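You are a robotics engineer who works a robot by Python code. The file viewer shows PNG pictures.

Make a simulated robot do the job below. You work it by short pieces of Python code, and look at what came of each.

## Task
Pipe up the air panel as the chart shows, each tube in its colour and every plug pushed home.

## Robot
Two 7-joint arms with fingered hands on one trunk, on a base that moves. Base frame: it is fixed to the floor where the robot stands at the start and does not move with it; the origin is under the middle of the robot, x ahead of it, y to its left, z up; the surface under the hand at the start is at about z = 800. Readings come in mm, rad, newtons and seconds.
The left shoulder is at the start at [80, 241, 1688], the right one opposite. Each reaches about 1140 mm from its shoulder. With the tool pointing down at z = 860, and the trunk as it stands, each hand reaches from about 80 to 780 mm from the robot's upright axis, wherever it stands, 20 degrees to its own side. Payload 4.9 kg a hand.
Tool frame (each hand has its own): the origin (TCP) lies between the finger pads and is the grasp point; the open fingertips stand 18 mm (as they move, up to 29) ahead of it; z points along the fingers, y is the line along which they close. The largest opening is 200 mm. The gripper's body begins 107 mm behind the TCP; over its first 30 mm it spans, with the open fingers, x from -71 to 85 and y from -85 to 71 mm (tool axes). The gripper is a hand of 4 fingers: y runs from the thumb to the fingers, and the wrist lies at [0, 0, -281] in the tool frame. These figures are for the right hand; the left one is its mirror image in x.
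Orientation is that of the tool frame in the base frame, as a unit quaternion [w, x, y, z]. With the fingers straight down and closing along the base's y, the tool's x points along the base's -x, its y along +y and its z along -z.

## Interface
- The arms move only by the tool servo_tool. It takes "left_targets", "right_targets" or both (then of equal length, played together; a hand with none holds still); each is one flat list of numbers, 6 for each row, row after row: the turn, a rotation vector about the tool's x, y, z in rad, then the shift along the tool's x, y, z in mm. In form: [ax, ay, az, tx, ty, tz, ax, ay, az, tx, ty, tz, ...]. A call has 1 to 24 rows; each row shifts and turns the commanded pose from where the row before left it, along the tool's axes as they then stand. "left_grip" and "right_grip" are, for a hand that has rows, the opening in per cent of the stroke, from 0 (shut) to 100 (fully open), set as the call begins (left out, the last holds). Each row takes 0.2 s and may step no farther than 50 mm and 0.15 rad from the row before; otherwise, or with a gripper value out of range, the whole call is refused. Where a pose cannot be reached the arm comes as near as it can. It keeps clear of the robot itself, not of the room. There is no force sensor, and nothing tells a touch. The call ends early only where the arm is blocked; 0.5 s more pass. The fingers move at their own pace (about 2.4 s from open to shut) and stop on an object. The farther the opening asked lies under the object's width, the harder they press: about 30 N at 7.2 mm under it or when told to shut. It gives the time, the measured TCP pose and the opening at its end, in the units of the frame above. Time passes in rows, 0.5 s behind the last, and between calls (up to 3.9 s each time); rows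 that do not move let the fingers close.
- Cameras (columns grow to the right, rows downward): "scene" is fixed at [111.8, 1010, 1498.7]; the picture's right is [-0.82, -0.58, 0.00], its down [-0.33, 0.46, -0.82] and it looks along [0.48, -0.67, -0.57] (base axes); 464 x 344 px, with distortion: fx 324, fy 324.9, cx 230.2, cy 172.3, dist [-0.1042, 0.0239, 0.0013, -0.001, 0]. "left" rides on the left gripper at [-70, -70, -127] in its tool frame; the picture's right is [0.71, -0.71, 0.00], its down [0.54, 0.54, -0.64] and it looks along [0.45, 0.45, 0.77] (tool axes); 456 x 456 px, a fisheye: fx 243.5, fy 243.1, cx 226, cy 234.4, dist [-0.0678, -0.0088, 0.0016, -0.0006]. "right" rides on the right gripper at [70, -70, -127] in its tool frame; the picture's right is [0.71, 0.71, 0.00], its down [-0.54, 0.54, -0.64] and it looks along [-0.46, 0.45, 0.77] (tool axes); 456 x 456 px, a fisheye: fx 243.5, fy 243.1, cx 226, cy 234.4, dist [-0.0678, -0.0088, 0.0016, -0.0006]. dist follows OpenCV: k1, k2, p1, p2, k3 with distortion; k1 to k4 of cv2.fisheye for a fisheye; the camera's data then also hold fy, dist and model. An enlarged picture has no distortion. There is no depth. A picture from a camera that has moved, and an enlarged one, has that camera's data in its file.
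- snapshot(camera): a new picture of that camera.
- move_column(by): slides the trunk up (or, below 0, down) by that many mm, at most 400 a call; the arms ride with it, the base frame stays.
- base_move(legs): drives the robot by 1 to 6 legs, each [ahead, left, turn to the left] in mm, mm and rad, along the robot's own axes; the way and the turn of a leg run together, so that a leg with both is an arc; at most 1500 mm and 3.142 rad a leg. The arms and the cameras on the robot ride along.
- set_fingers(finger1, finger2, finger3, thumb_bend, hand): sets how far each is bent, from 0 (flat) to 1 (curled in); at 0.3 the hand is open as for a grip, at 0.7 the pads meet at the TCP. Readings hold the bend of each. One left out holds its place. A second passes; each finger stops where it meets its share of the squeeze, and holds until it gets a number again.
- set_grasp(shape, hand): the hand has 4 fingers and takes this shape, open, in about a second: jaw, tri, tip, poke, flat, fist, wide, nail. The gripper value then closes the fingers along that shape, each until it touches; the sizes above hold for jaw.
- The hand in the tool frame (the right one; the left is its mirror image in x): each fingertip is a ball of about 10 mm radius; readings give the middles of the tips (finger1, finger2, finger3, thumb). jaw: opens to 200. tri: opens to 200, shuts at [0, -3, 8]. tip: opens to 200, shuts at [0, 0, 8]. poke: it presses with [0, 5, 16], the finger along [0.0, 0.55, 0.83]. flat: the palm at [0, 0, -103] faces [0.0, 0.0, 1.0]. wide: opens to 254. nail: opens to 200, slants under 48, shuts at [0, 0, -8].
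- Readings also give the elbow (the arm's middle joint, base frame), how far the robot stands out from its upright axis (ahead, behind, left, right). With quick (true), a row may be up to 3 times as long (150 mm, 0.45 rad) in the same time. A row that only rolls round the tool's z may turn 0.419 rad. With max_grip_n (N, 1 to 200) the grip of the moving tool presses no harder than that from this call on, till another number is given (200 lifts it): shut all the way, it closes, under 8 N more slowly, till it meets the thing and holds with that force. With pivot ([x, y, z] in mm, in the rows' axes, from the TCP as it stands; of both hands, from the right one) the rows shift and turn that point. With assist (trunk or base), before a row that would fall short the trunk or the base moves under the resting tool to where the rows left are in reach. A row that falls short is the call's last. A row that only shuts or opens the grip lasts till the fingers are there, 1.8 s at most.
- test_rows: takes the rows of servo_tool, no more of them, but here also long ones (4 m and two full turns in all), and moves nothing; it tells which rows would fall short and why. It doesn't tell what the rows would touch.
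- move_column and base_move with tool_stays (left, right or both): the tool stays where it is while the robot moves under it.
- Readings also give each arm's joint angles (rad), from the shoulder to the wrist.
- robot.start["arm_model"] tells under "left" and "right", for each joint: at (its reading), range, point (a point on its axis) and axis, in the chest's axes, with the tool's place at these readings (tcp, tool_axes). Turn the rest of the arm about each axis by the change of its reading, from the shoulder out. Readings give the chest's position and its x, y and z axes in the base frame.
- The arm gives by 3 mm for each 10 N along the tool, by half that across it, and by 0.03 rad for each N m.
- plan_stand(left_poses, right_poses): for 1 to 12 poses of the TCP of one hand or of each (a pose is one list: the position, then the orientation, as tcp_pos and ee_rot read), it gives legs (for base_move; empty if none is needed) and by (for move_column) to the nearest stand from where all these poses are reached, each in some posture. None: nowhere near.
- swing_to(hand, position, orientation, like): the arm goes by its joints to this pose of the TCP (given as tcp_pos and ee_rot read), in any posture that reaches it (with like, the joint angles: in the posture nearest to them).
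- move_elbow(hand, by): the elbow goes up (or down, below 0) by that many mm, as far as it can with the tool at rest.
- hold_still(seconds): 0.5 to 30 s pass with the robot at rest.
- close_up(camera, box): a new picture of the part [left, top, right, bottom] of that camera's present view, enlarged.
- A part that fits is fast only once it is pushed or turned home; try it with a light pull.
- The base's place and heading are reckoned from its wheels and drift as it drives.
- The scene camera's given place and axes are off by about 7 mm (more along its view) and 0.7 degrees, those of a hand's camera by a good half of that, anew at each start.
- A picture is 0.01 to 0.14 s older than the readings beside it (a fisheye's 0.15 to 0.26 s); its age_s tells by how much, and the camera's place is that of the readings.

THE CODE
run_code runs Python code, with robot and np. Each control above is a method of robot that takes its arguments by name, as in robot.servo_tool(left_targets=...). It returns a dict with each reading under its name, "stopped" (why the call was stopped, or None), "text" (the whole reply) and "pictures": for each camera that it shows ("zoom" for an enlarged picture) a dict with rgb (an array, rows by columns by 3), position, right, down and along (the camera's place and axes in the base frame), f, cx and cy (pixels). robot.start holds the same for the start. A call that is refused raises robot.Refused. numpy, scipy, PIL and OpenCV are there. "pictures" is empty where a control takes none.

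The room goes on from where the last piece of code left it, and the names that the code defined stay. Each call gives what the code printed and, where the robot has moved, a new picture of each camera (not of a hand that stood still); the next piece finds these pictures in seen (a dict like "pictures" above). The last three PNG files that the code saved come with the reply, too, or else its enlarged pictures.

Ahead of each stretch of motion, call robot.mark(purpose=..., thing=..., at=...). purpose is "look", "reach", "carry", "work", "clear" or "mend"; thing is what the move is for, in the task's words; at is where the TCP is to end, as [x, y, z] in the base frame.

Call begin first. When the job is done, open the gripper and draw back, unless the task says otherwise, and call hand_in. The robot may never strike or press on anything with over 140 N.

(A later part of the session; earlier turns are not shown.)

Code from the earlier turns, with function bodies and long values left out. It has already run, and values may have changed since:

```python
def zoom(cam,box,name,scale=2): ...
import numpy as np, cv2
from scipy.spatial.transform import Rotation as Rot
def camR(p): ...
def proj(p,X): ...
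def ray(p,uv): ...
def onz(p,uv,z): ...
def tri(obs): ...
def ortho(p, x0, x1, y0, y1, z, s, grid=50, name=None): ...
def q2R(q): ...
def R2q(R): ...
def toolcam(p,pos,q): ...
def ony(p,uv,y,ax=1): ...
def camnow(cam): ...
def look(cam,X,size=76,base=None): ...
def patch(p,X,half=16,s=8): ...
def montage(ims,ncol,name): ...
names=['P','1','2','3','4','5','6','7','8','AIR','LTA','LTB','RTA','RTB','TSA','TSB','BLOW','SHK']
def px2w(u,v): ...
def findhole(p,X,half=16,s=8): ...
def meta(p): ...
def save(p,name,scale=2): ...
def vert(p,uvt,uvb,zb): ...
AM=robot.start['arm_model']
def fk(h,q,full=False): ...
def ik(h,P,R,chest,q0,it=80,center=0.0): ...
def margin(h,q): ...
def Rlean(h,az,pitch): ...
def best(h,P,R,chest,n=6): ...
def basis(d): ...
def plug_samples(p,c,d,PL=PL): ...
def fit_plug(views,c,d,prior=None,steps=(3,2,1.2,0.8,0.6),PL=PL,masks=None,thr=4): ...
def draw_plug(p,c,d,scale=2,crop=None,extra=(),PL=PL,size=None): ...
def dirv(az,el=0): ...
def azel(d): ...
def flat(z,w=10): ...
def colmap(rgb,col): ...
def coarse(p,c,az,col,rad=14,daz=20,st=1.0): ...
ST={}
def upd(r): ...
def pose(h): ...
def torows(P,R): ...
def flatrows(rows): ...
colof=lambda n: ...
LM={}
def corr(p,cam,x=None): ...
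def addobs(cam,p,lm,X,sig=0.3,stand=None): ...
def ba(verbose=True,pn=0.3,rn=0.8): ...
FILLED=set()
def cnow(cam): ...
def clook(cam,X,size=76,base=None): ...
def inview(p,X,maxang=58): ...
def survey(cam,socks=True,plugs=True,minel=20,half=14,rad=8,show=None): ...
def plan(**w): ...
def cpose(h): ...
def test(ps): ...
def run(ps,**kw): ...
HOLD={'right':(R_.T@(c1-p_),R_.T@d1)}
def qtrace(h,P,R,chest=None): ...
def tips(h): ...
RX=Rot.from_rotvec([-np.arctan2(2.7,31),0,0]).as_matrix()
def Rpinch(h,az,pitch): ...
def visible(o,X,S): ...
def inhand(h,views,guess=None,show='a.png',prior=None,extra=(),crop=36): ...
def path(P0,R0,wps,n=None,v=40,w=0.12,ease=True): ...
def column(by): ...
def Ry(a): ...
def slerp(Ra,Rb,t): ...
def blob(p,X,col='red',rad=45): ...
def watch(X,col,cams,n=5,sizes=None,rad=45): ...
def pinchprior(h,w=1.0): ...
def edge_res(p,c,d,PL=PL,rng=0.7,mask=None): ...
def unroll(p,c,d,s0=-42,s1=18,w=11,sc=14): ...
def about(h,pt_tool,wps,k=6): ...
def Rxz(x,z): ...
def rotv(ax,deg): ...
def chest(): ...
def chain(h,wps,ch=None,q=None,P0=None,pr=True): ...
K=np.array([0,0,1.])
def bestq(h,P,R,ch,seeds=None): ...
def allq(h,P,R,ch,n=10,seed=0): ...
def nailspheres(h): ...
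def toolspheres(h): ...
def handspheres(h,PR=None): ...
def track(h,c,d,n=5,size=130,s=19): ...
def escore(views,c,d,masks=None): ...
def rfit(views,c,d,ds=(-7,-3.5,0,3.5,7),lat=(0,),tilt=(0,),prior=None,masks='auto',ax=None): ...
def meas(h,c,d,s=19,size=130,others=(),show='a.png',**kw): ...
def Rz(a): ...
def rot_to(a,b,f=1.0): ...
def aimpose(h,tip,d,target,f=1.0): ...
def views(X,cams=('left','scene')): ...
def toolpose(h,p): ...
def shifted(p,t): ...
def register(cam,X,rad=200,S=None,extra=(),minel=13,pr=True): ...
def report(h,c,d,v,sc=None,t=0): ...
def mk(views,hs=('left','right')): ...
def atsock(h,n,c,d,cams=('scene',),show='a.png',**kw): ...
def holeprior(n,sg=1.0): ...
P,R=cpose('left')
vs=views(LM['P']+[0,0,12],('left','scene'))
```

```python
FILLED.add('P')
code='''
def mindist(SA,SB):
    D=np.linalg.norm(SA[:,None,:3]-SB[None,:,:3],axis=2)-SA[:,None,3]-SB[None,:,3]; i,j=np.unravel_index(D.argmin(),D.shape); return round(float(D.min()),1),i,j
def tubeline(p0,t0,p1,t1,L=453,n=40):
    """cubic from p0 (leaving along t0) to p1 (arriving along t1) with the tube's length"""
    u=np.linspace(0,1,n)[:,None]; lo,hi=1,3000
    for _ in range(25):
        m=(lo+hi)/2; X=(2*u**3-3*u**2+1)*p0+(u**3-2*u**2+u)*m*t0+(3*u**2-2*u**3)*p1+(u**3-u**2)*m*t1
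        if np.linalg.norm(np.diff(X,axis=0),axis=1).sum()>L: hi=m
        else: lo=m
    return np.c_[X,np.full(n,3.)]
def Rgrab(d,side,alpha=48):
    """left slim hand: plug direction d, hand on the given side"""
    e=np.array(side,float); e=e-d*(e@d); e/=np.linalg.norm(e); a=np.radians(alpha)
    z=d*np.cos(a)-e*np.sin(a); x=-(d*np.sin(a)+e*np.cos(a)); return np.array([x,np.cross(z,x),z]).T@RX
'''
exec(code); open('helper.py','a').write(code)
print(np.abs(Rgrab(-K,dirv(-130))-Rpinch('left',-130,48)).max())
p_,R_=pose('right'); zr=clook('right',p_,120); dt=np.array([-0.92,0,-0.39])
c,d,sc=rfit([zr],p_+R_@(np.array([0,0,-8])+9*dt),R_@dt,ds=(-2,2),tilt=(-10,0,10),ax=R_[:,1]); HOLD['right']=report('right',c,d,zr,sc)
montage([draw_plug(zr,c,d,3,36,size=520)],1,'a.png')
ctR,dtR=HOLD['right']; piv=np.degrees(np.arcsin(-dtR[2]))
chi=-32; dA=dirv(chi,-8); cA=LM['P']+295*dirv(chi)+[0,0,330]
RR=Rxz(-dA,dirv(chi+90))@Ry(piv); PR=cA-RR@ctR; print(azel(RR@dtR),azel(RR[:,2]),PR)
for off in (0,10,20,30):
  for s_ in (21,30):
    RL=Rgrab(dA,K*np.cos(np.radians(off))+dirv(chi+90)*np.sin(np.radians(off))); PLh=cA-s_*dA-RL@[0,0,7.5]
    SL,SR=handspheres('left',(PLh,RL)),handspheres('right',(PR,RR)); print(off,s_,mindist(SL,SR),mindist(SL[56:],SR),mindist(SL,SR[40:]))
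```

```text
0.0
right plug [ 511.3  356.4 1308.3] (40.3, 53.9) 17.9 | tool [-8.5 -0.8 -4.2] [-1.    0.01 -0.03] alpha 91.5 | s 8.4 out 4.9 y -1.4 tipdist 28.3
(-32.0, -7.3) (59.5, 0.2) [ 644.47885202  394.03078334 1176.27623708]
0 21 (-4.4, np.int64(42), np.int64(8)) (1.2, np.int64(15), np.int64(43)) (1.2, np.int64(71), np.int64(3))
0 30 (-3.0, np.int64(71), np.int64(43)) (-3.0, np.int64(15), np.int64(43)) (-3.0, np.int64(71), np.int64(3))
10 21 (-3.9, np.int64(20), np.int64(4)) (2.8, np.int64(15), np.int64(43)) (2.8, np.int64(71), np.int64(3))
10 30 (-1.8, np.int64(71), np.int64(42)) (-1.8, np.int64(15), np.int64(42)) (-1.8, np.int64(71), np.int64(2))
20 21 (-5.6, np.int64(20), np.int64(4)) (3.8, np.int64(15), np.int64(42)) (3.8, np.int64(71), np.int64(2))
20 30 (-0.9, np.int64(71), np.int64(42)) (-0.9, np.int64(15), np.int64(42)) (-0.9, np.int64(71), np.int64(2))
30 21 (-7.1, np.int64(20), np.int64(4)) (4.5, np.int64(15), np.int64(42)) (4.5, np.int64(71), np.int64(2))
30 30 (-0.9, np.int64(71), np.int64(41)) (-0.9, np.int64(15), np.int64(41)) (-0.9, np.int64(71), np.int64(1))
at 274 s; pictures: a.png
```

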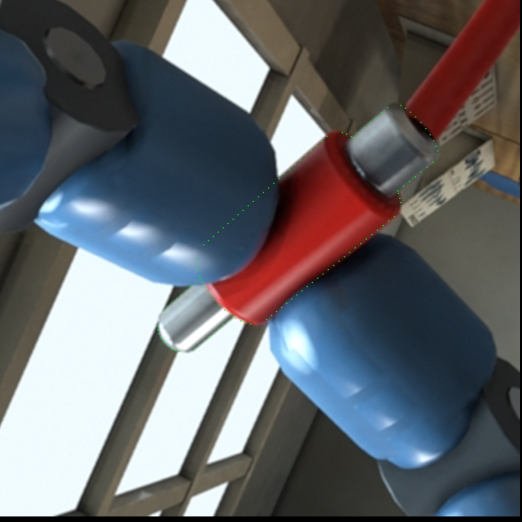

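```python
RR=Rxz(-dA,dirv(chi+90))@Ry(18); PR=cA-RR@ctR; print(azel(RR@dtR),azel(RR[:,2]))
eL=K*np.cos(np.radians(18))+dirv(chi+90)*np.sin(np.radians(18)); RL=Rgrab(dA,eL,50); PLh=cA-30*dA-RL@[0,0,7.5]
SL,SR=handspheres('left',(PLh,RL)),handspheres('right',(PR,RR)); print(mindist(SL[:40],SR),mindist(SL[40:],SR))
P,R=cpose('left'); Pr,Rr=cpose('right')
wl=[(P+45*dirv(-130)+[0,0,14],R),([352,575,965],slerp(R,RL,0.12)),([450,630,1085],slerp(R,RL,0.45)),([545,560,1215],slerp(R,RL,0.8)),(PLh+65*eL,RL)]
wr_=[(Pr+[25,0,-15],slerp(Rr,RR,0.2)),((Pr+PR)/2+[15,0,8],slerp(Rr,RR,0.6)),(PR,RR),(PR,RR),(PR,RR)]
def check(ps,ends=None,pr=True):
    n=len(next(iter(ps.values()))[0]); out=[]
    for i in range(n):
        PRs={h:((ps[h][0][i],ps[h][1][i]) if h in ps else cpose(h)) for h in('left','right')}
        S={h:handspheres(h,PRs[h]) for h in PRs}; row=[i,mindist(S['left'],S['right'])[0]]
        if ends:
            e=[]
            for x in ends:
                if x in names: e+=[LM[x]+34.5*K,K]
                else: ct,dt=HOLD[x]; e+=[PRs[x][0]+PRs[x][1]@(ct-34.5*dt),-PRs[x][1]@dt]
            Tb=tubeline(e[0],e[1],e[2],-e[3]); row+=[mindist(S['left'],Tb[1:-1])[0],mindist(S['right'],Tb[3:-3])[0],int(np.linalg.norm(e[0]-e[2]))]
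        out.append(row)
    if pr: print('row, L-R, L-tube, R-tube, chord'); print(' | '.join(' '.join(str(int(x)) for x in r_) for r_ in out))
psl=plan(left=wl,v=42,wr=0.14); n=len(psl['left'][0])-1
pr_=path(Pr,Rr,wr_[:3],n=int(n*0.7),ease=True); pad=n+1-len(pr_[0])
ps={'left':psl['left'],'right':(np.r_[pr_[0][:1],pr_[0][:1],pr_[0],np.repeat(pr_[0][-1:],pad-2,0)],np.r_[pr_[1][:1],pr_[1][:1],pr_[1],np.repeat(pr_[1][-1:],pad-2,0)])}
check(ps,('P','right')); print(test(ps))
```

```text
(-15.4, -6.9) (75.8, 2.5)
(1.9, np.int64(20), np.int64(4)) (13.0, np.int64(4), np.int64(8))
row, L-R, L-tube, R-tube, chord
0 200 -4 21 457 | 1 197 15 21 457 | 2 191 26 21 457 | 3 182 25 22 455 | 4 178 37 26 451 | 5 170 56 27 448 | 6 163 61 20 444 | 7 159 46 14 440 | 8 148 44 9 436 | 9 139 58 6 432 | 10 132 76 4 428 | 11 113 91 4 423 | 12 101 102 4 418 | 13 100 112 4 412 | 14 105 120 5 406 | 15 106 113 5 400 | 16 87 104 5 398 | 17 70 88 5 398 | 18 64 68 5 398 | 19 41 56 5 398 | 20 24 54 5 398
every row is in reach
at 274 s; pictures: scene
```

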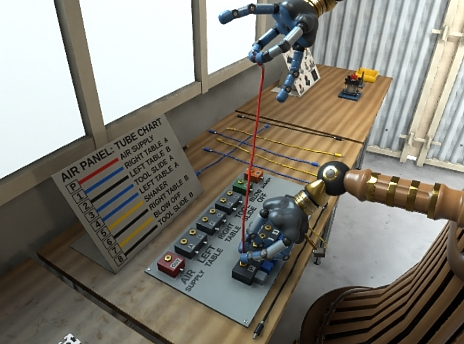

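```python
robot.mark(purpose='clear',thing='red tube plug in port P',at=wl[0][0].tolist())
upd(robot.set_fingers(hand='left',finger2=0.635,thumb_bend=0.615)); print(ST['left_fingertips'])
T=np.array(ST['left_fingertips'])
if T[1,1]<15 or T[3,1]>-15: upd(robot.hold_still(seconds=0.5)); print(ST['left_fingertips'])
robot.mark(purpose='reach',thing='other plug of the red tube',at=(PLh+65*eL).tolist())
run(ps); print(ST['left_fingertips'],ST['right_fingertips'],ST['left_elbow'])
vs=views(cA-14*dA,('left','right','scene'));montage([v['rgb'] for v in vs],3,'b.png')
```

```text
[[-34.4, 0.5, -39.8], [-0.4, 28.7, 7.7], [-25.8, 0.2, -57.7], [0.0, -33.6, 8.4]]
left at [ 633.6  427.8 1248.7] err [1.4 5.8 2.2] [-1. -3.  2.] q [-1.854, -1.155, 1.595, 2.166, 1.236, -1.229, 2.0] t 284.6
right at [ 644.5  393.6 1174.4] err [ 2.1  1.4 -2. ] [-1. -2.  3.] q [0.593, 0.988, -1.948, 1.557, 0.572, 0.391, 0.492] t 284.6
[[-34.0, 0.0, -38.3], [-0.4, 28.7, 7.7], [-25.8, 0.2, -57.7], [1.3, -28.9, 6.0]] [[115.2, -0.1, 5.7], [0.0, 12.9, -9.2], [-115.8, -0.7, 5.6], [-0.3, -12.9, -10.2]] [222.8, 812.5, 1397.6]
at 285 s; pictures: scene, right, left, b.png
```

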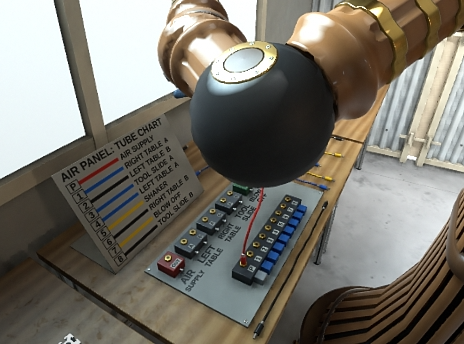

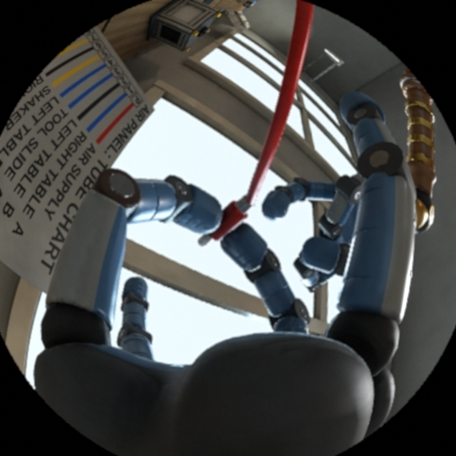

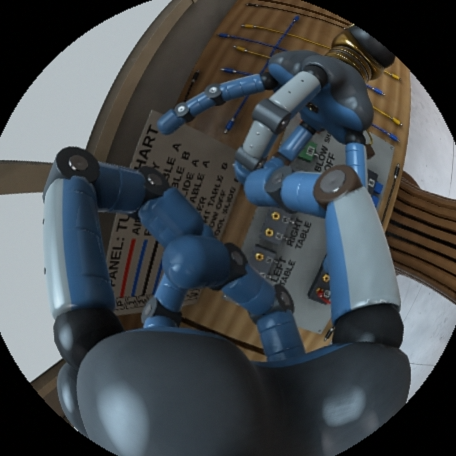

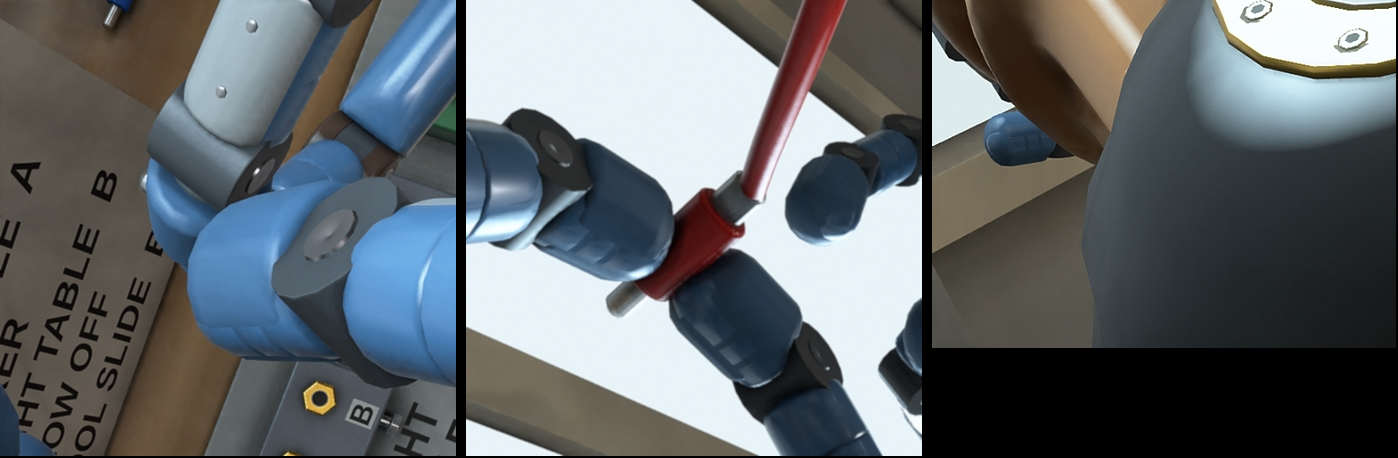

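```python
p_,R_=pose('right'); zr=clook('right',p_,120); dt=np.array([-0.92,0,-0.39])
c,d,sc=rfit([zr],p_+R_@(np.array([0,0,-3])+9*dt),R_@dt,ds=(-2,2),tilt=(-15,0,15),ax=R_[:,1],lat=(-2,2)); HOLD['right']=report('right',c,d,zr,sc)
montage([draw_plug(zr,c,d,3,36,size=700,extra=tips('right'))],1,'a.png')
```

```text
right plug [ 661.2  395.2 1178.5] (-18.8, -6.2) 13.1 | tool [-14.3   4.2   5.5] [-1.    0.03 -0.09] alpha 94.9 | s 12.9 out 16.4 y 3.9 tipdist 25.8
at 285 s; pictures: a.png
```

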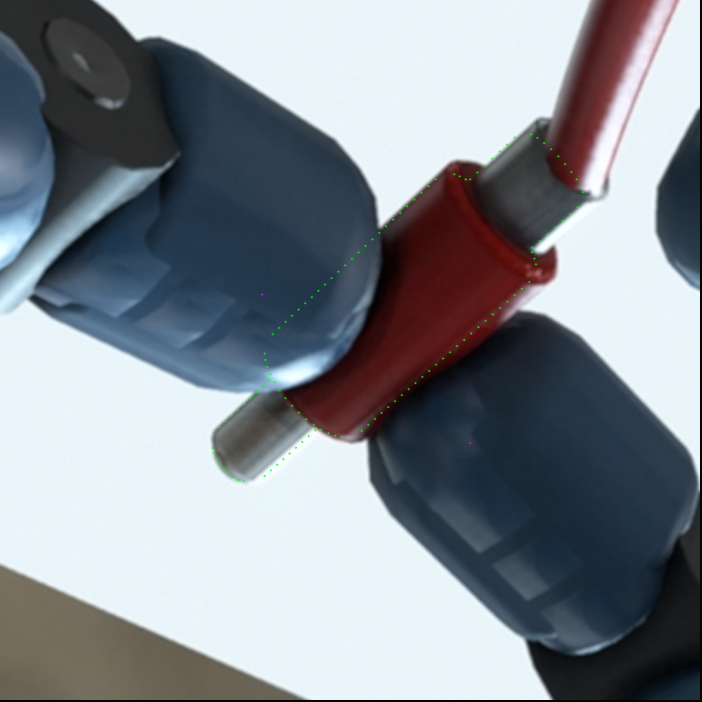

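```python
HOLD['right']=(np.array([-8.5,-0.5,-4.5]),np.array([-1,0.01,-0.03])/1.0005)
def selfmotion(h,q,P,R,ch,sgn,steps=60,ds=0.12,pr=5):
    rg=np.array(AM[h]['range']); last=None; out=[]
    for i in range(steps):
        p,r,pts,axs=fk(h,q,True); J=np.r_[np.cross(axs,p-pts).T/300,axs.T]; nv=np.linalg.svd(J)[2][-1]
        if last is None:
            dz=fk(h,q+1e-3*nv,True)[2][3][2]-pts[3][2]; nv=nv*np.sign(dz)*sgn
        elif nv@last<0: nv=-nv
        last=nv; q=q+ds*nv
        for _ in range(4):
            p,r,pts,axs=fk(h,q,True); J=np.r_[np.cross(axs,p-pts).T/300,axs.T]; q=q+np.linalg.pinv(J)@np.r_[(P-ch-p)/300,Rot.from_matrix(R@r.T).as_rotvec()]
        out.append((q.copy(),pts[3]+ch))
        if i%pr==0: print('  ',q.round(2),round(margin(h,q),2),(pts[3]+ch).round(0))
    return out
q=np.array(ST['left_joint angles']); P,R=cpose('left'); print(chest())
o1=selfmotion('left',q,P,R,chest(),-1,steps=70)
print('AIR'); qa,_,_=ik('left',LM['AIR']+[0,0,36],Rpinch('left',-55,50),chest(),[-0.36,0.36,0.61,1.14,-1.02,-1.65,0.31]); print(qa)
o2=selfmotion('left',qa,LM['AIR']+[0,0,36],Rpinch('left',-55,50),chest(),1,steps=30); print(); o3=selfmotion('left',qa,LM['AIR']+[0,0,36],Rpinch('left',-55,50),chest(),-1,steps=40)
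```

```text
[  -5.1  193.  1577.7]
   [-1.87 -1.08  1.63  2.15  1.2  -1.3   1.98] -0.0 [ 226.  798. 1369.]
   [-1.96 -0.74  1.9   2.15  1.04 -1.63  1.82] -0.09 [ 223.  706. 1257.]
   [-2.19 -0.5   2.26  2.15  0.88 -1.87  1.65] -0.32 [ 233.  608. 1199.]
   [-2.52 -0.38  2.68  2.15  0.74 -2.01  1.5 ] -0.65 [ 245.  536. 1178.]
   [-2.89 -0.35  3.11  2.15  0.61 -2.1   1.37] -1.02 [ 257.  480. 1173.]
   [-3.25 -0.37  3.53  2.15  0.47 -2.17  1.23] -1.39 [ 270.  427. 1177.]
   [-3.58 -0.46  3.93  2.15  0.27 -2.24  1.03] -1.71 [ 287.  364. 1192.]
   [-3.81 -0.64  4.26  2.15 -0.01 -2.27  0.75] -1.94 [ 312.  288. 1230.]
   [-3.93 -0.87  4.5   2.15 -0.35 -2.22  0.41] -2.06 [ 344.  215. 1298.]
   [-3.97 -1.16  4.71  2.15 -0.67 -2.06  0.09] -2.14 [ 378.  160. 1402.]
   [-3.93 -1.49  4.91  2.15 -0.93 -1.8  -0.18] -2.34 [ 410.  144. 1537.]
   [-3.83 -1.83  5.14  2.15 -1.12 -1.48 -0.37] -2.58 [ 430.  186. 1677.]
   [-3.63 -2.11  5.43  2.15 -1.26 -1.14 -0.51] -2.87 [ 433.  275. 1787.]
   [-3.34 -2.3   5.79  2.15 -1.35 -0.84 -0.61] -3.23 [ 422.  382. 1850.]
AIR
[-0.32610821  0.42435544  0.61746238  0.9974507  -1.07378027 -1.66121427
  0.42824191]
   [-0.37  0.44  0.71  1.   -1.12 -1.64  0.42] 0.37 [ 284.  378. 1188.]
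   [-0.56  0.56  1.16  1.   -1.41 -1.48  0.37] 0.52 [ 304.  332. 1209.]
   [-0.62  0.74  1.56  1.   -1.75 -1.29  0.37] 0.72 [ 339.  292. 1249.]
   [-0.58  0.93  1.91  1.   -2.15 -1.09  0.45] 0.66 [ 384.  275. 1300.]
   [-0.48  1.09  2.21  1.   -2.58 -0.96  0.61] 0.28 [ 427.  286. 1350.]
   [-0.35  1.21  2.48  1.   -3.03 -0.9   0.83] -0.17 [ 460.  318. 1391.]

   [-0.28  0.41  0.52  1.   -1.03 -1.68  0.44] 0.32 [ 279.  395. 1183.]
   [ 0.    0.38  0.06  1.   -0.81 -1.78  0.52] 0.23 [ 274.  435. 1179.]
   [ 0.28  0.4  -0.41  1.   -0.58 -1.85  0.61] 0.15 [ 275.  475. 1182.]
   [ 0.51  0.47 -0.86  1.   -0.31 -1.91  0.73] 0.1 [ 283.  518. 1193.]
   [ 0.66  0.6  -1.28  1.    0.04 -1.93  0.9 ] 0.08 [ 303.  563. 1218.]
   [ 0.69  0.78 -1.64  1.    0.43 -1.89  1.1 ] 0.12 [ 337.  599. 1259.]
   [ 0.63  0.96 -1.97  1.    0.84 -1.77  1.27] 0.24 [ 381.  613. 1311.]
   [ 0.5   1.13 -2.3   1.    1.23 -1.58  1.38] 0.26 [ 429.  596. 1365.]
at 285 s; pictures: none, as the robot has not moved
```

```python
def hopose(c,d,RR,off,alpha,s_,ctR):
    yR=RR[:,1]*np.sign(RR[2,1]); zR=RR[:,2]-d*(d@RR[:,2]); zR/=np.linalg.norm(zR)
    eL=yR*np.cos(np.radians(off))+zR*np.sin(np.radians(off)); RL=Rgrab(d,eL,alpha); return c-s_*d-RL@[0,0,7.5],RL,eL
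ctR,dtR=HOLD['right']
dA=dirv(-22,30); cA=np.array([668,400,1190.]); RR=Rxz(-dA,dirv(68)); PR=cA-RR@ctR; SR=handspheres('right',(PR,RR))
for al in (48,52):
  for off in (0,15,30,45):
    row=[]
    for s_ in (22,26,30):
        PLh,RL,eL=hopose(cA,dA,RR,off,al,s_,ctR); SL=handspheres('left',(PLh,RL)); row.append((s_,mindist(SL[:40],SR)[0],mindist(SL[40:],SR)[0]))
    print(al,off,row)
PLh,RL,eL=hopose(cA,dA,RR,20,50,30,ctR); Ppre=PLh+75*eL; print(Ppre,azel(RL[:,2]))
q0=np.array(ST['left_joint angles'])
for seed in([0,0,0,2.1,0.8,-0.8,1.3],[0.5,0.2,-0.3,2.1,0.9,-0.8,1.5],[1.0,0.6,-1,2.1,1,-0.5,1.8]):
    q1,e1,e2=ik('left',Ppre,RL,chest(),seed); print(q1.round(2),round(e1,1),(fk('left',q1,True)[2][3]+chest()).round(0))
    print('   ',[(int(mindist(handspheres('left',(fk('left',q0+(q1-q0)*t)[0]+chest(),fk('left',q0+(q1-q0)*t)[1])),handspheres('right'))[0]),(fk('left',q0+(q1-q0)*t)[0]+chest()).round(0).astype(int).tolist()) for t in np.linspace(0,1,7)])
```

```text
48 0 [(22, 10.9, -2.8), (26, 12.4, -1.5), (30, 14.3, -3.1)]
48 15 [(22, 6.9, 2.2), (26, 8.6, 0.3), (30, 10.8, -1.5)]
48 30 [(22, 1.9, 3.1), (26, 4.0, 0.8), (30, 6.6, -1.1)]
48 45 [(22, -3.7, 2.7), (26, -1.0, 0.3), (30, 2.2, -2.0)]
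52 0 [(22, 10.8, -4.6), (26, 12.4, -3.3), (30, 14.3, -2.2)]
52 15 [(22, 6.9, 5.3), (26, 8.6, 5.5), (30, 10.8, 2.6)]
52 30 [(22, 1.9, 8.4), (26, 4.0, 6.2), (30, 6.5, 3.6)]
52 45 [(22, -3.7, 7.8), (26, -1.0, 5.4), (30, 2.1, 3.0)]
[ 614.89896843  450.57206221 1238.48412332] (-32.9, -19.1)
[ 0.21 -0.1   0.24  2.27  0.99 -1.34  1.06] 0.1 [  63.  442. 1129.]
    [(34, [629, 427, 1255]), (14, [539, 493, 1139]), (64, [465, 483, 1070]), (54, [444, 435, 1053]), (4, [480, 396, 1083]), (-17, [548, 398, 1150]), (33, [615, 451, 1239])]
[ 0.71 -0.1  -0.23  2.27  0.98 -1.38  1.03] 0.0 [  73.  423. 1129.]
    [(34, [629, 427, 1255]), (51, [506, 509, 1108]), (108, [406, 478, 1029]), (103, [391, 399, 1020]), (30, [455, 350, 1068]), (-21, [547, 369, 1151]), (33, [615, 451, 1238])]
[ 1.87  0.83 -1.95  2.27  0.98 -0.57  1.65] 0.3 [  13.  750. 1265.]
    [(34, [629, 427, 1255]), (56, [445, 401, 1045]), (37, [444, 209, 1087]), (3, [580, 136, 1290]), (122, [665, 188, 1456]), (122, [686, 284, 1436]), (33, [615, 450, 1238])]
at 285 s; pictures: none, as the robot has not moved
```

```python
PLh,RL,eL=hopose(cA,dA,RR,17,51,23,ctR); Ppre=PLh+85*eL
ps=plan(left=[(Ppre,RL)],right=[(PR,RR)],v=30,wr=0.1); check(ps); print(test(ps))
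run(ps)
r=upd(robot.move_elbow(hand='left',by=-280)); print(r['stopped'],ST['left_joint angles'],ST['left_elbow'],pose('left')[0],ST['time'])
```

```text
row, L-R, L-tube, R-tube, chord
0 22 | 1 22 | 2 22 | 3 22 | 4 22 | 5 22 | 6 22 | 7 22 | 8 22
every row is in reach
left at [ 615.   450.6 1251.6] err [-0.1  1.3  0.1] [ 3.  1. -2.] q [-1.218, -0.696, 1.246, 2.328, 0.93, -0.761, 1.597] t 287.4
right at [ 663.5  406.  1185.8] err [ 0.9 -1.  -0.4] [2. 6. 3.] q [0.634, 0.812, -1.778, 1.621, 0.264, 0.134, 0.007] t 287.4
None [-0.508, -0.145, 0.89, 2.327, 0.944, -1.278, 1.154] [50.8, 476.5, 1131.7] [ 615.1  450.1 1251.8] 290.0
at 290 s; pictures: scene, right, left
```

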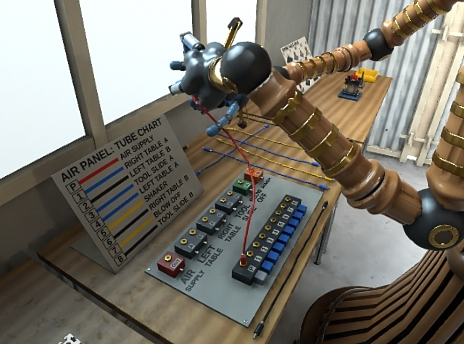

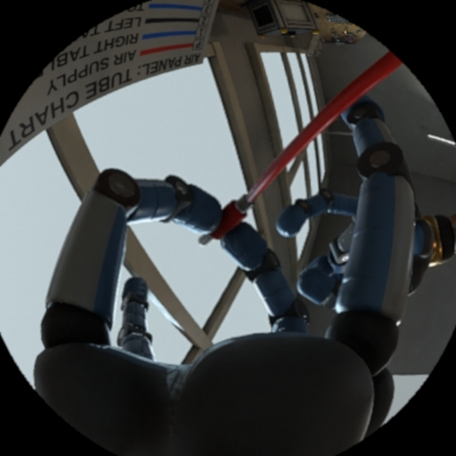

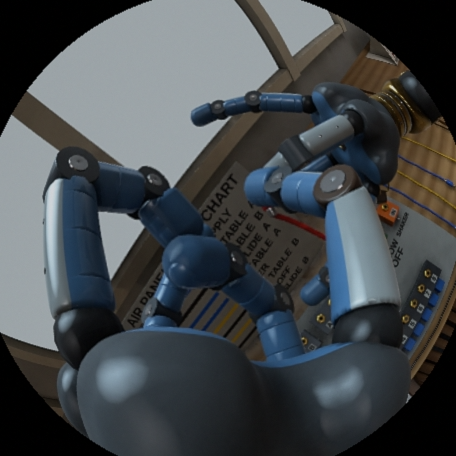

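```python
ps=plan(left=[(PLh+22*eL,RL)],v=18); print(test(ps)); run(ps)
def held(h):
    p_,R_=cpose(h); ct,dt=HOLD[h]; return p_+R_@ct,R_@dt
c,d=held('right'); vs=views(c-18*d,('left','right'))
montage([draw_plug(v,c,d,3,45,size=650,extra=np.r_[tips('left'),tips('right')]) for v in vs],2,'a.png')
```

```text
every row is in reach
left at [ 637.4  423.2 1201.4] err [1.2 2.2 2.1] [3. 1. 0.] q [-0.534, -0.192, 0.794, 2.225, 0.909, -1.108, 1.119] t 292.1
at 292 s; pictures: scene, left, a.png
```

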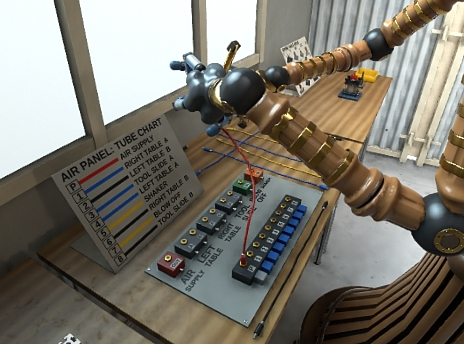

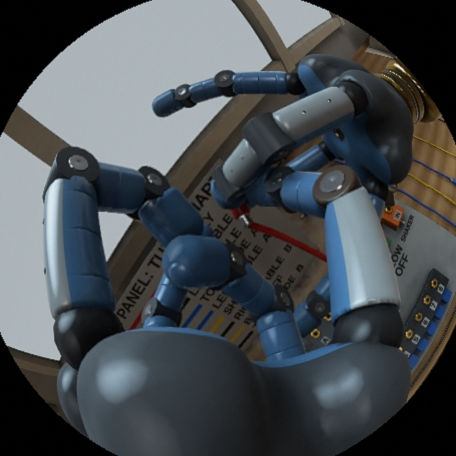

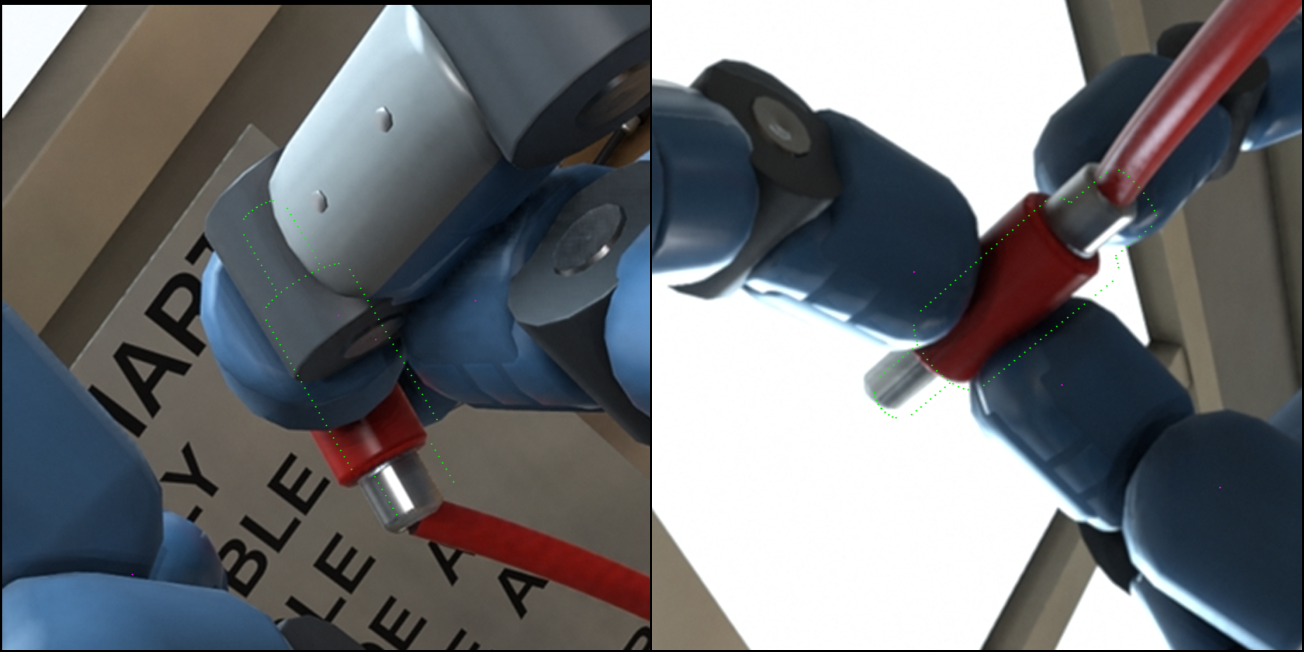

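```python
print(ST['left_fingertips'],ST['right_fingertips'])
ps=plan(left=[(PLh+17*eL-9*dA,RL),(PLh+5*eL-11*dA,RL),(PLh-8*dA,RL)],v=10); check(ps); run(ps); print(ST['left_fingertips'],ST['right_fingertips'])
c,d=held('right'); vs=views(c-18*d,('left','right'))
montage([draw_plug(v,c,d,3,45,size=650,extra=np.r_[tips('left'),tips('right')]) for v in vs],2,'a.png')
```

```text
[[-34.0, 0.0, -38.3], [-0.4, 28.7, 7.7], [-25.8, 0.2, -57.7], [0.0, -29.6, 7.0]] [[115.2, -0.1, 5.7], [0.5, 12.6, -8.3], [-115.8, -0.7, 5.6], [-0.1, -14.4, -7.7]]
row, L-R, L-tube, R-tube, chord
0 -4 | 1 0 | 2 6 | 3 2 | 4 1
left at [ 637.1  415.5 1179.2] err [0.  1.8 2.1] [3. 1. 0.] q [-0.536, -0.223, 0.756, 2.194, 0.911, -1.038, 1.103] t 293.3
[[-34.0, 0.0, -38.3], [-0.4, 28.7, 7.7], [-25.8, 0.2, -57.7], [0.0, -29.6, 7.0]] [[115.2, -0.1, 5.7], [0.6, 12.3, -8.1], [-115.8, -0.7, 5.6], [-0.3, -13.9, -9.2]]
at 294 s; pictures: scene, left, a.png
```

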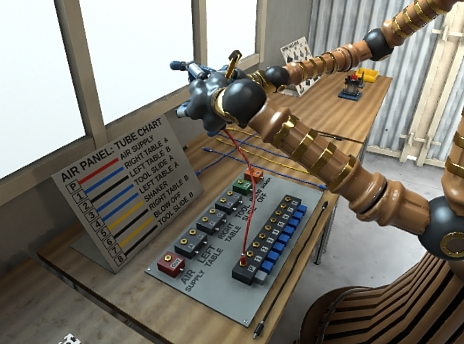

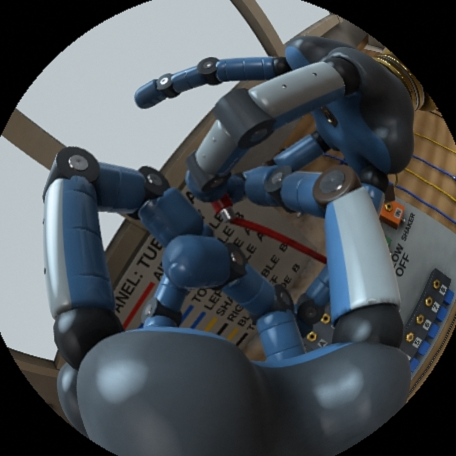

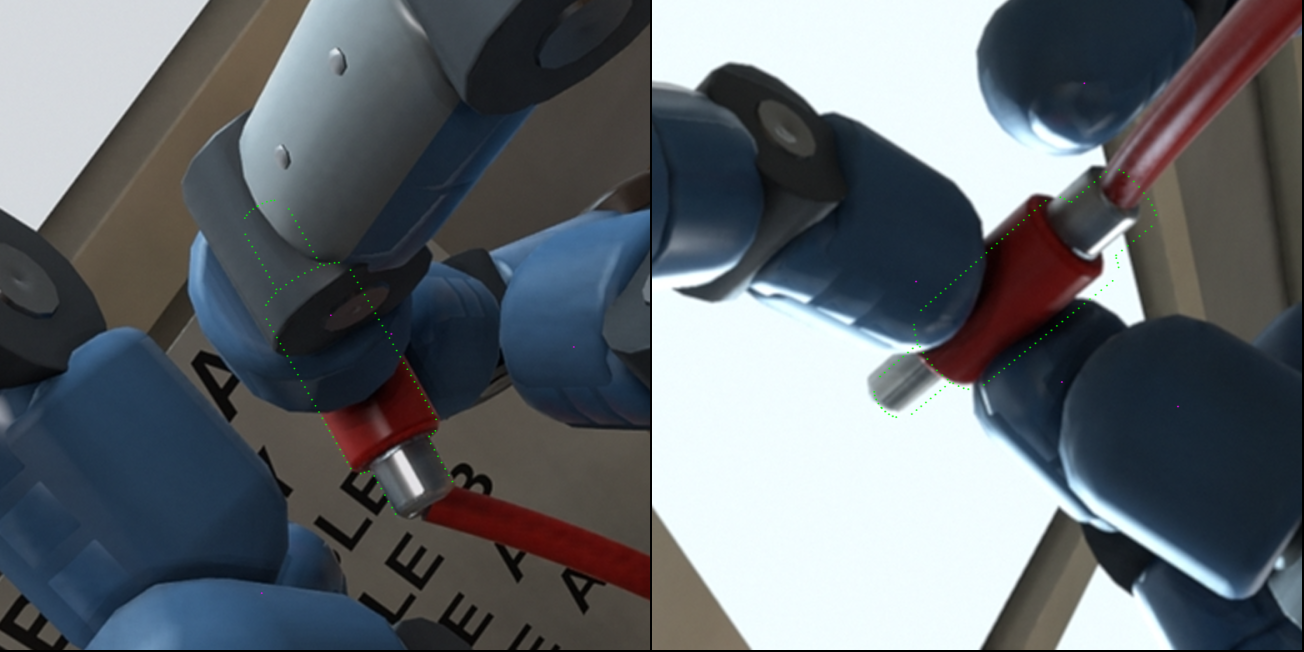

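```python
def rprior(v):
    p_,R_=toolpose('right',v); g=p_+R_@np.array([0,-0.5,-4.5])
    return lambda c,d: np.r_[(g-c-d*((g-c)@d))/0.7,((c-g)@d-8.7)/1.0]
cr,dr,sc=rfit([vs[1]],c,d,ds=(0,),tilt=(-10,0,10),lat=(-1.5,1.5),prior=rprior(vs[1])); HOLD['right']=report('right',cr,dr,vs[1],sc)
cl,dl,sc=rfit([vs[0]],c,dr,ds=(-1.5,1.5),prior=lambda cc,dd:(dd-dr)*200); report('left',cl,dl,vs[0],sc)
report('left',cr,dr,vs[0],'from R')
c2,d2,sc=rfit(vs,(cl+cr)/2,dr,ds=(0,),prior=lambda cc,dd:(dd-dr)*100); report('left',c2,d2,vs[0],sc)
montage([draw_plug(vs[0],cl,dl,3,40,size=450),draw_plug(vs[1],cr,dr,3,40,size=450),draw_plug(vs[0],c2,d2,3,40,size=450),draw_plug(vs[1],c2,d2,3,40,size=450)],4,'a.png')
```

```text
right plug [ 670.5  402.  1190.7] (-20.4, 32.2) 15.1 | tool [-7.9 -0.7 -2.6] [-1.    0.04  0.02] alpha 88.6 | s 8.2 out 5.9 y -0.3 tipdist 26.2
left plug [ 664.3  400.8 1196.1] (-20.5, 32.2) 12.9 | tool [-26.7  -4.4  22.4] [-0.8  -0.04  0.59] alpha 53.7 | s 30.4 out -3.6 y -2.8 tipdist 58.3
left plug [ 670.5  402.  1190.7] (-20.4, 32.2) from R | tool [-24.3   0.5  28.7] [-0.81 -0.04  0.59] alpha 53.7 | s 32.0 out 2.9 y 2.1 tipdist 58.3
left plug [ 669.2  400.7 1189.2] (-21.3, 31.8) 12.9 | tool [-22.4  -0.9  28.8] [-0.8  -0.05  0.6 ] alpha 53.1 | s 30.6 out 3.8 y 1.0 tipdist 58.3
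at 294 s; pictures: a.png
```

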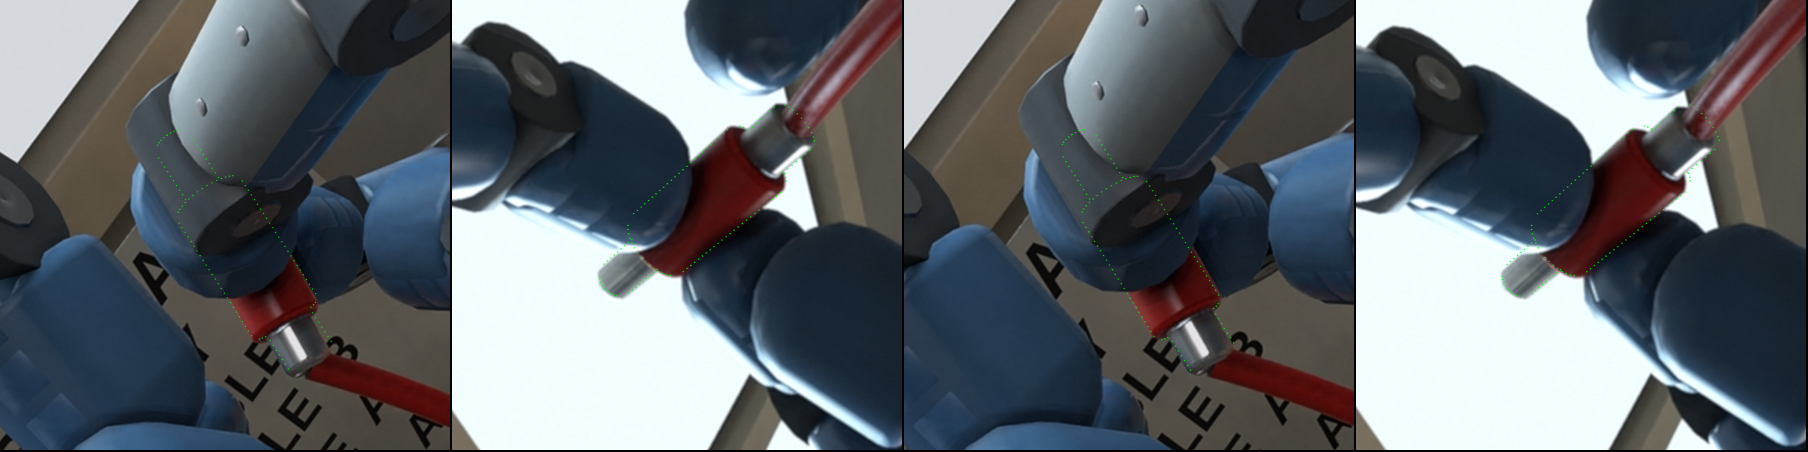

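```python
P=cpose('left')[0]-1.5*eL+2.0*dA
run(plan(left=[(P,RL)],n=1),max_grip_n=10)
upd(robot.set_fingers(hand='left',finger2=0.76,thumb_bend=0.71)); print(ST['left_fingertips'],ST['right_fingertips'])
upd(robot.hold_still(seconds=0.5)); print(ST['left_fingertips'],ST['right_fingertips'])
vs=views(cr-18*dr,('left','right'))
cr,dr,sc=rfit([vs[1]],cr,dr,ds=(0,),tilt=(-6,0,6),lat=(-1,1),prior=rprior(vs[1])); report('right',cr,dr,vs[1],sc); report('left',cr,dr,vs[0],'from R')
montage([draw_plug(v,cr,dr,3,45,size=650,extra=np.r_[tips('left'),tips('right')]) for v in vs],2,'a.png')
```

```text
left at [ 639.8  415.4 1178.7] err [0.6 3.1 1.8] [ 3.  1. -2.] q [-0.536, -0.216, 0.757, 2.19, 0.908, -1.044, 1.103] t 294.2
[[-34.0, 0.0, -38.3], [0.2, 16.2, 7.1], [-25.8, 0.2, -57.7], [-0.6, -18.9, 10.0]] [[115.2, -0.1, 5.7], [0.6, 12.3, -8.1], [-115.8, -0.7, 5.6], [-0.3, -13.9, -9.2]]
[[-34.0, 0.0, -38.3], [-0.5, 13.7, 6.6], [-25.8, 0.2, -57.7], [0.5, -13.2, 8.0]] [[115.2, -0.1, 5.7], [0.6, 12.3, -8.1], [-115.8, -0.7, 5.6], [-0.3, -13.9, -9.2]]
right plug [ 670.6  401.8 1190.1] (-23.4, 32.0) 12.9 | tool [-7.7 -1.1 -3. ] [-1.    0.04 -0.02] alpha 91.2 | s 7.7 out 5.9 y -0.6 tipdist 26.2
left plug [ 670.6  401.8 1190.1] (-23.4, 32.0) from R | tool [-23.8  -0.   28.1] [-0.8  -0.08  0.6 ] alpha 53.1 | s 31.4 out 2.3 y 2.3 tipdist 27.0
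at 296 s; pictures: scene, left, a.png
```

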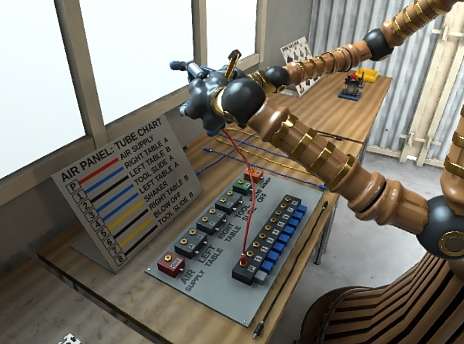

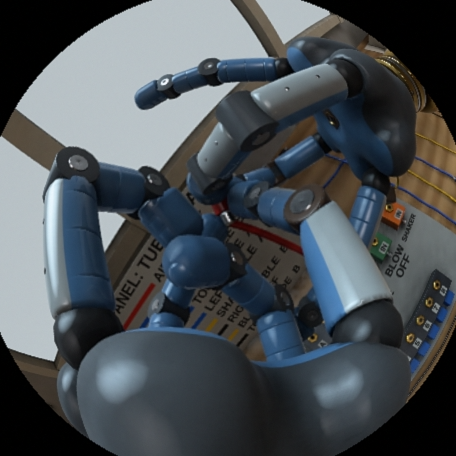

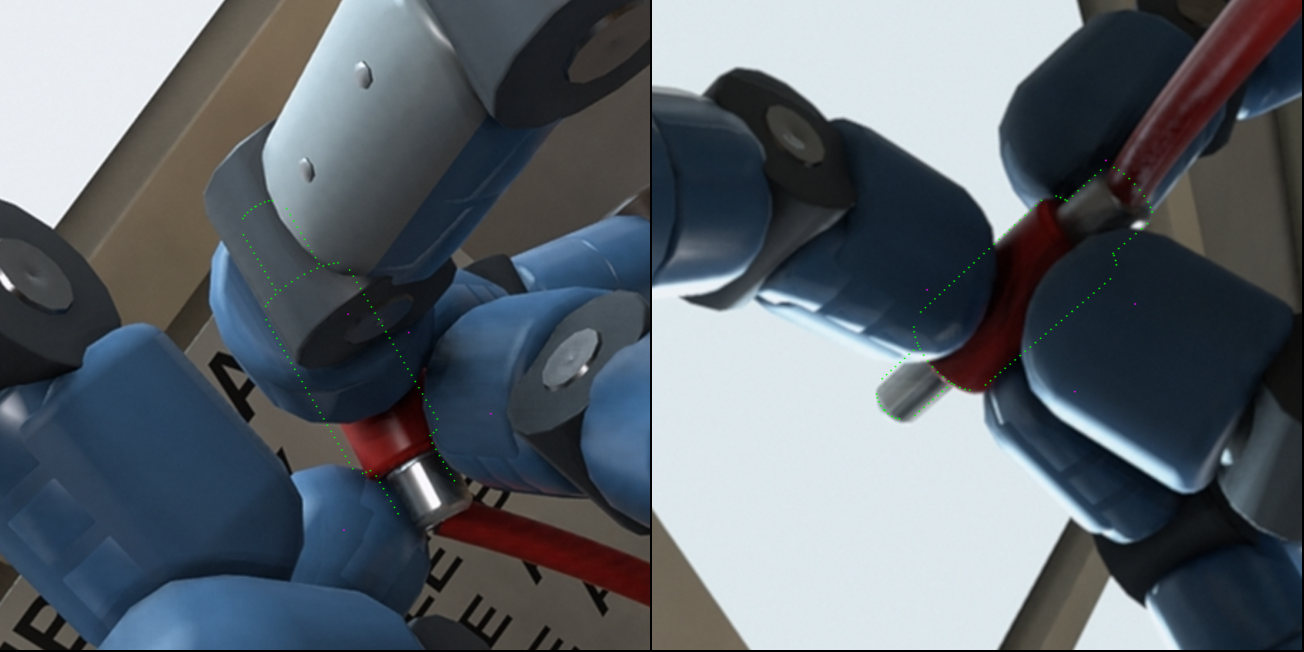

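```python
Pr,Rr=cpose('right')
robot.mark(purpose='clear',thing='red tube plug',at=(Pr-60*Rr[:,2]+25*dA).tolist())
run(plan(right=[(Pr,Rr)],n=2),right_grip=15); print(ST['left_fingertips'],ST['right_fingertips'])
run(plan(right=[(Pr-12*Rr[:,2]+9*dA,Rr),(Pr-60*Rr[:,2]+25*dA,Rr)],v=20)); print(ST['left_fingertips'],ST['right_fingertips'])
vs=views(cr-18*dr,('left','right'))
c,d,sc=rfit(vs[:1],cr,dr,ds=(-2,2),tilt=(-20,-10,0,10,20),ax=RL[:,1]); report('left',c,d,vs[0],sc)
c,d,sc=rfit(vs,c,d,ds=(0,)); HOLD['left']=report('left',c,d,vs[0],sc)
montage([draw_plug(v,c,d,3,45,size=650,extra=np.r_[tips('left')]) for v in vs],2,'a.png')
```

```text
right at [ 662.4  407.  1186.1] err [-0.2 -0.  -0.1] [ 1.  6. -1.] q [0.632, 0.812, -1.777, 1.618, 0.264, 0.136, 0.007] t 297.9
[[-34.0, 0.0, -38.3], [-1.0, 15.2, 7.4], [-25.8, 0.2, -57.7], [0.1, -7.7, 5.7]] [[144.3, 0.2, -13.0], [0.2, 24.8, -7.7], [-142.9, 0.6, -10.8], [0.2, -23.8, -7.9]]
right at [ 661.7  343.  1197.8] err [ 1.5 -0.3 -0.9] [ 3.  8. -1.] q [0.78, 0.89, -1.876, 1.705, 0.274, 0.176, 0.047] t 299.4
[[-34.0, 0.0, -38.3], [-1.0, 15.2, 7.4], [-25.8, 0.2, -57.7], [0.1, -7.7, 5.7]] [[145.8, -0.6, -12.3], [0.2, 24.8, -7.7], [-144.0, 0.5, -10.9], [0.2, -23.8, -7.9]]
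left plug [ 671.1  402.9 1188.5] (-22.6, 29.8) 22.8 | tool [-22.5   1.3  28.3] [-0.77 -0.06  0.63] alpha 51.0 | s 30.9 out 3.0 y -0.5 tipdist 23.0
left plug [ 671.8  402.9 1187.9] (-22.8, 29.9) 14.4 | tool [-22.3   1.6  29.1] [-0.78 -0.07  0.63] alpha 51.1 | s 31.2 out 3.8 y -0.1 tipdist 23.0
at 299 s; pictures: scene, right, a.png
```

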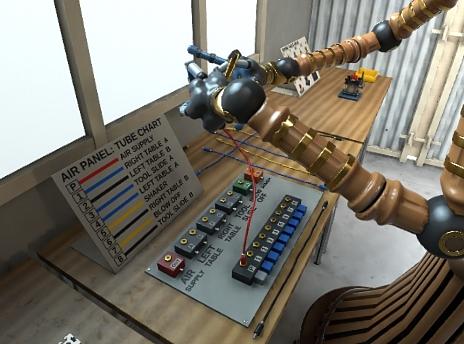

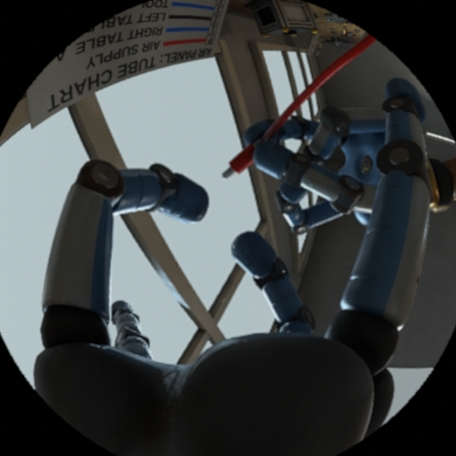

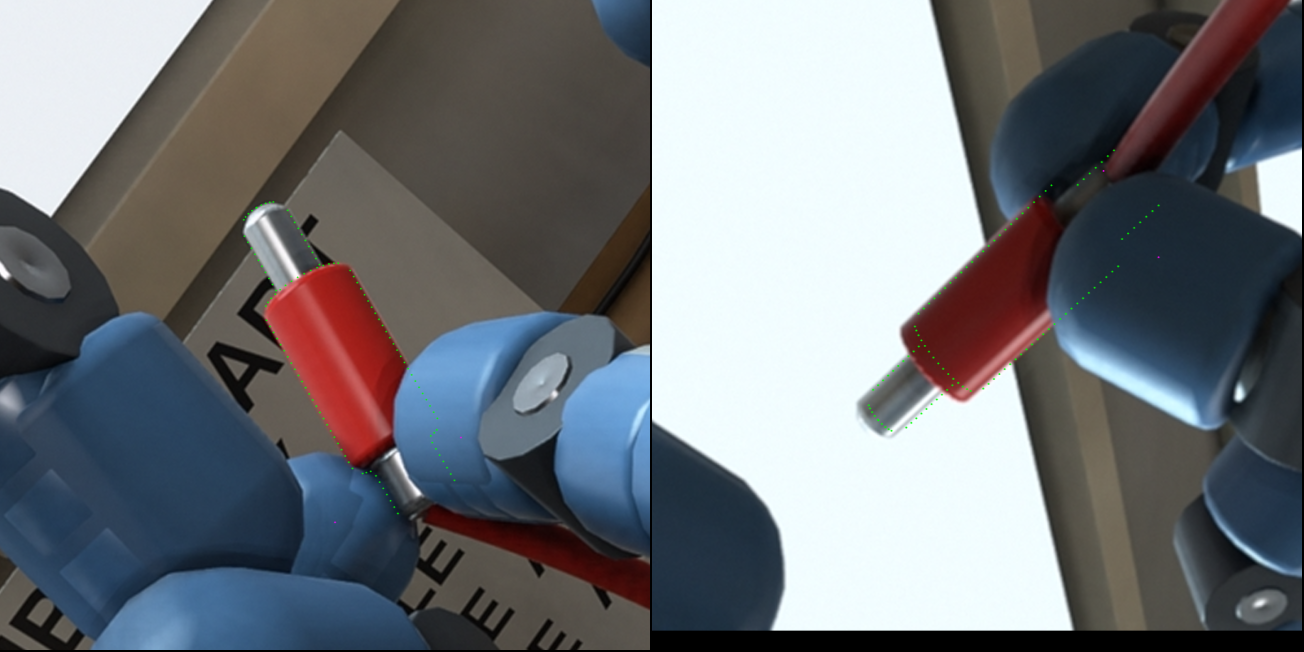

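```python
ct,dt=HOLD['left']; HOLD['left']=(ct-[0.1,0.15,0.4],dt); ct,dt=HOLD['left']
def Rins(az,dt):
    """orientation with the held plug upright and the hand leaning to az"""
    R=Rpinch('left',az,np.degrees(np.arccos(dt[2]))); return rot_to(R@dt,-K)@R
RC=Rins(-55,dt); PC=LM['AIR']+[0,0,12]-RC@(ct+13*dt); print(PC,azel(RC[:,2]))
P,R=cpose('left')
wl=[([640,490,1100],slerp(R,RC,0.2)),([615,580,1000],slerp(R,RC,0.5)),([585,628,935],slerp(R,RC,0.82)),(PC,RC)]
print([azel(r_@dt) for _,r_ in wl])
chain('left',wl)
Pr,Rr=cpose('right'); Rr0=Rlean('right',185,0)
wr_=[([600,180,1150],slerp(Rr,Rr0,0.3)),([420,50,950],Rr0)]
chain('right',wr_)
ps=plan(left=wl,right=wr_,v=35,wr=0.12); check(ps,('P','left')); print(test(ps))
```

```text
[569.11482691 634.16592732 904.49728754] (118.1, -38.9)
[(-31.5, 7.0), (-39.1, -29.0), (-44.5, -68.0), (-156.2, -90.0)]
left [ 640  490 1100] q [-0.52  0.05  0.94  2.04  0.61 -1.57  0.84] worst 0.0 marg 0.42 elbow [ 124.  436. 1134.] wrist [ 470.  598. 1295.]
left [ 615  580 1000] q [-0.37  0.25  0.81  1.79 -0.07 -1.81  0.45] worst 0.0 marg 0.2 elbow [ 209.  408. 1154.] wrist [ 561.  591. 1275.]
left [585 628 935] q [-0.35  0.35  0.65  1.41 -0.73 -1.75  0.33] worst 0.0 marg 0.19 elbow [ 248.  391. 1171.] wrist [ 647.  503. 1179.]
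left [569. 634. 904.] q [-0.34  0.42  0.6   1.05 -1.08 -1.71  0.41] worst 0.0 marg 0.27 elbow [ 275.  381. 1185.] wrist [ 672.  441. 1081.]
right [ 600  180 1150] q [ 0.96  1.36 -2.17  2.01  0.4  -0.07  0.2 ] worst 0.0 marg 0.4 elbow [ 344. -385. 1464.] wrist [ 504.  -51. 1277.]
right [420  50 950] q [ 0.58  1.45 -2.42  2.08  0.95 -0.94  0.11] worst 0.0 marg 0.14 elbow [ 450. -269. 1494.] wrist [ 420.   50. 1231.]
row, L-R, L-tube, R-tube, chord
0 47 3 58 402 | 1 67 4 89 389 | 2 94 3 145 367 | 3 136 3 200 348 | 4 181 3 252 330 | 5 225 3 301 314 | 6 267 3 346 298 | 7 296 4 366 282 | 8 314 4 383 268 | 9 330 3 399 255 | 10 343 3 415 246 | 11 354 3 429 238 | 12 365 2 437 232 | 13 374 2 436 227 | 14 382 2 436 222 | 15 384 2 434 217 | 16 382 3 429 212 | 17 381 3 423 207 | 18 379 3 417 203 | 19 377 3 412 199 | 20 376 4 410 198
every row is in reach
at 299 s; pictures: scene
```

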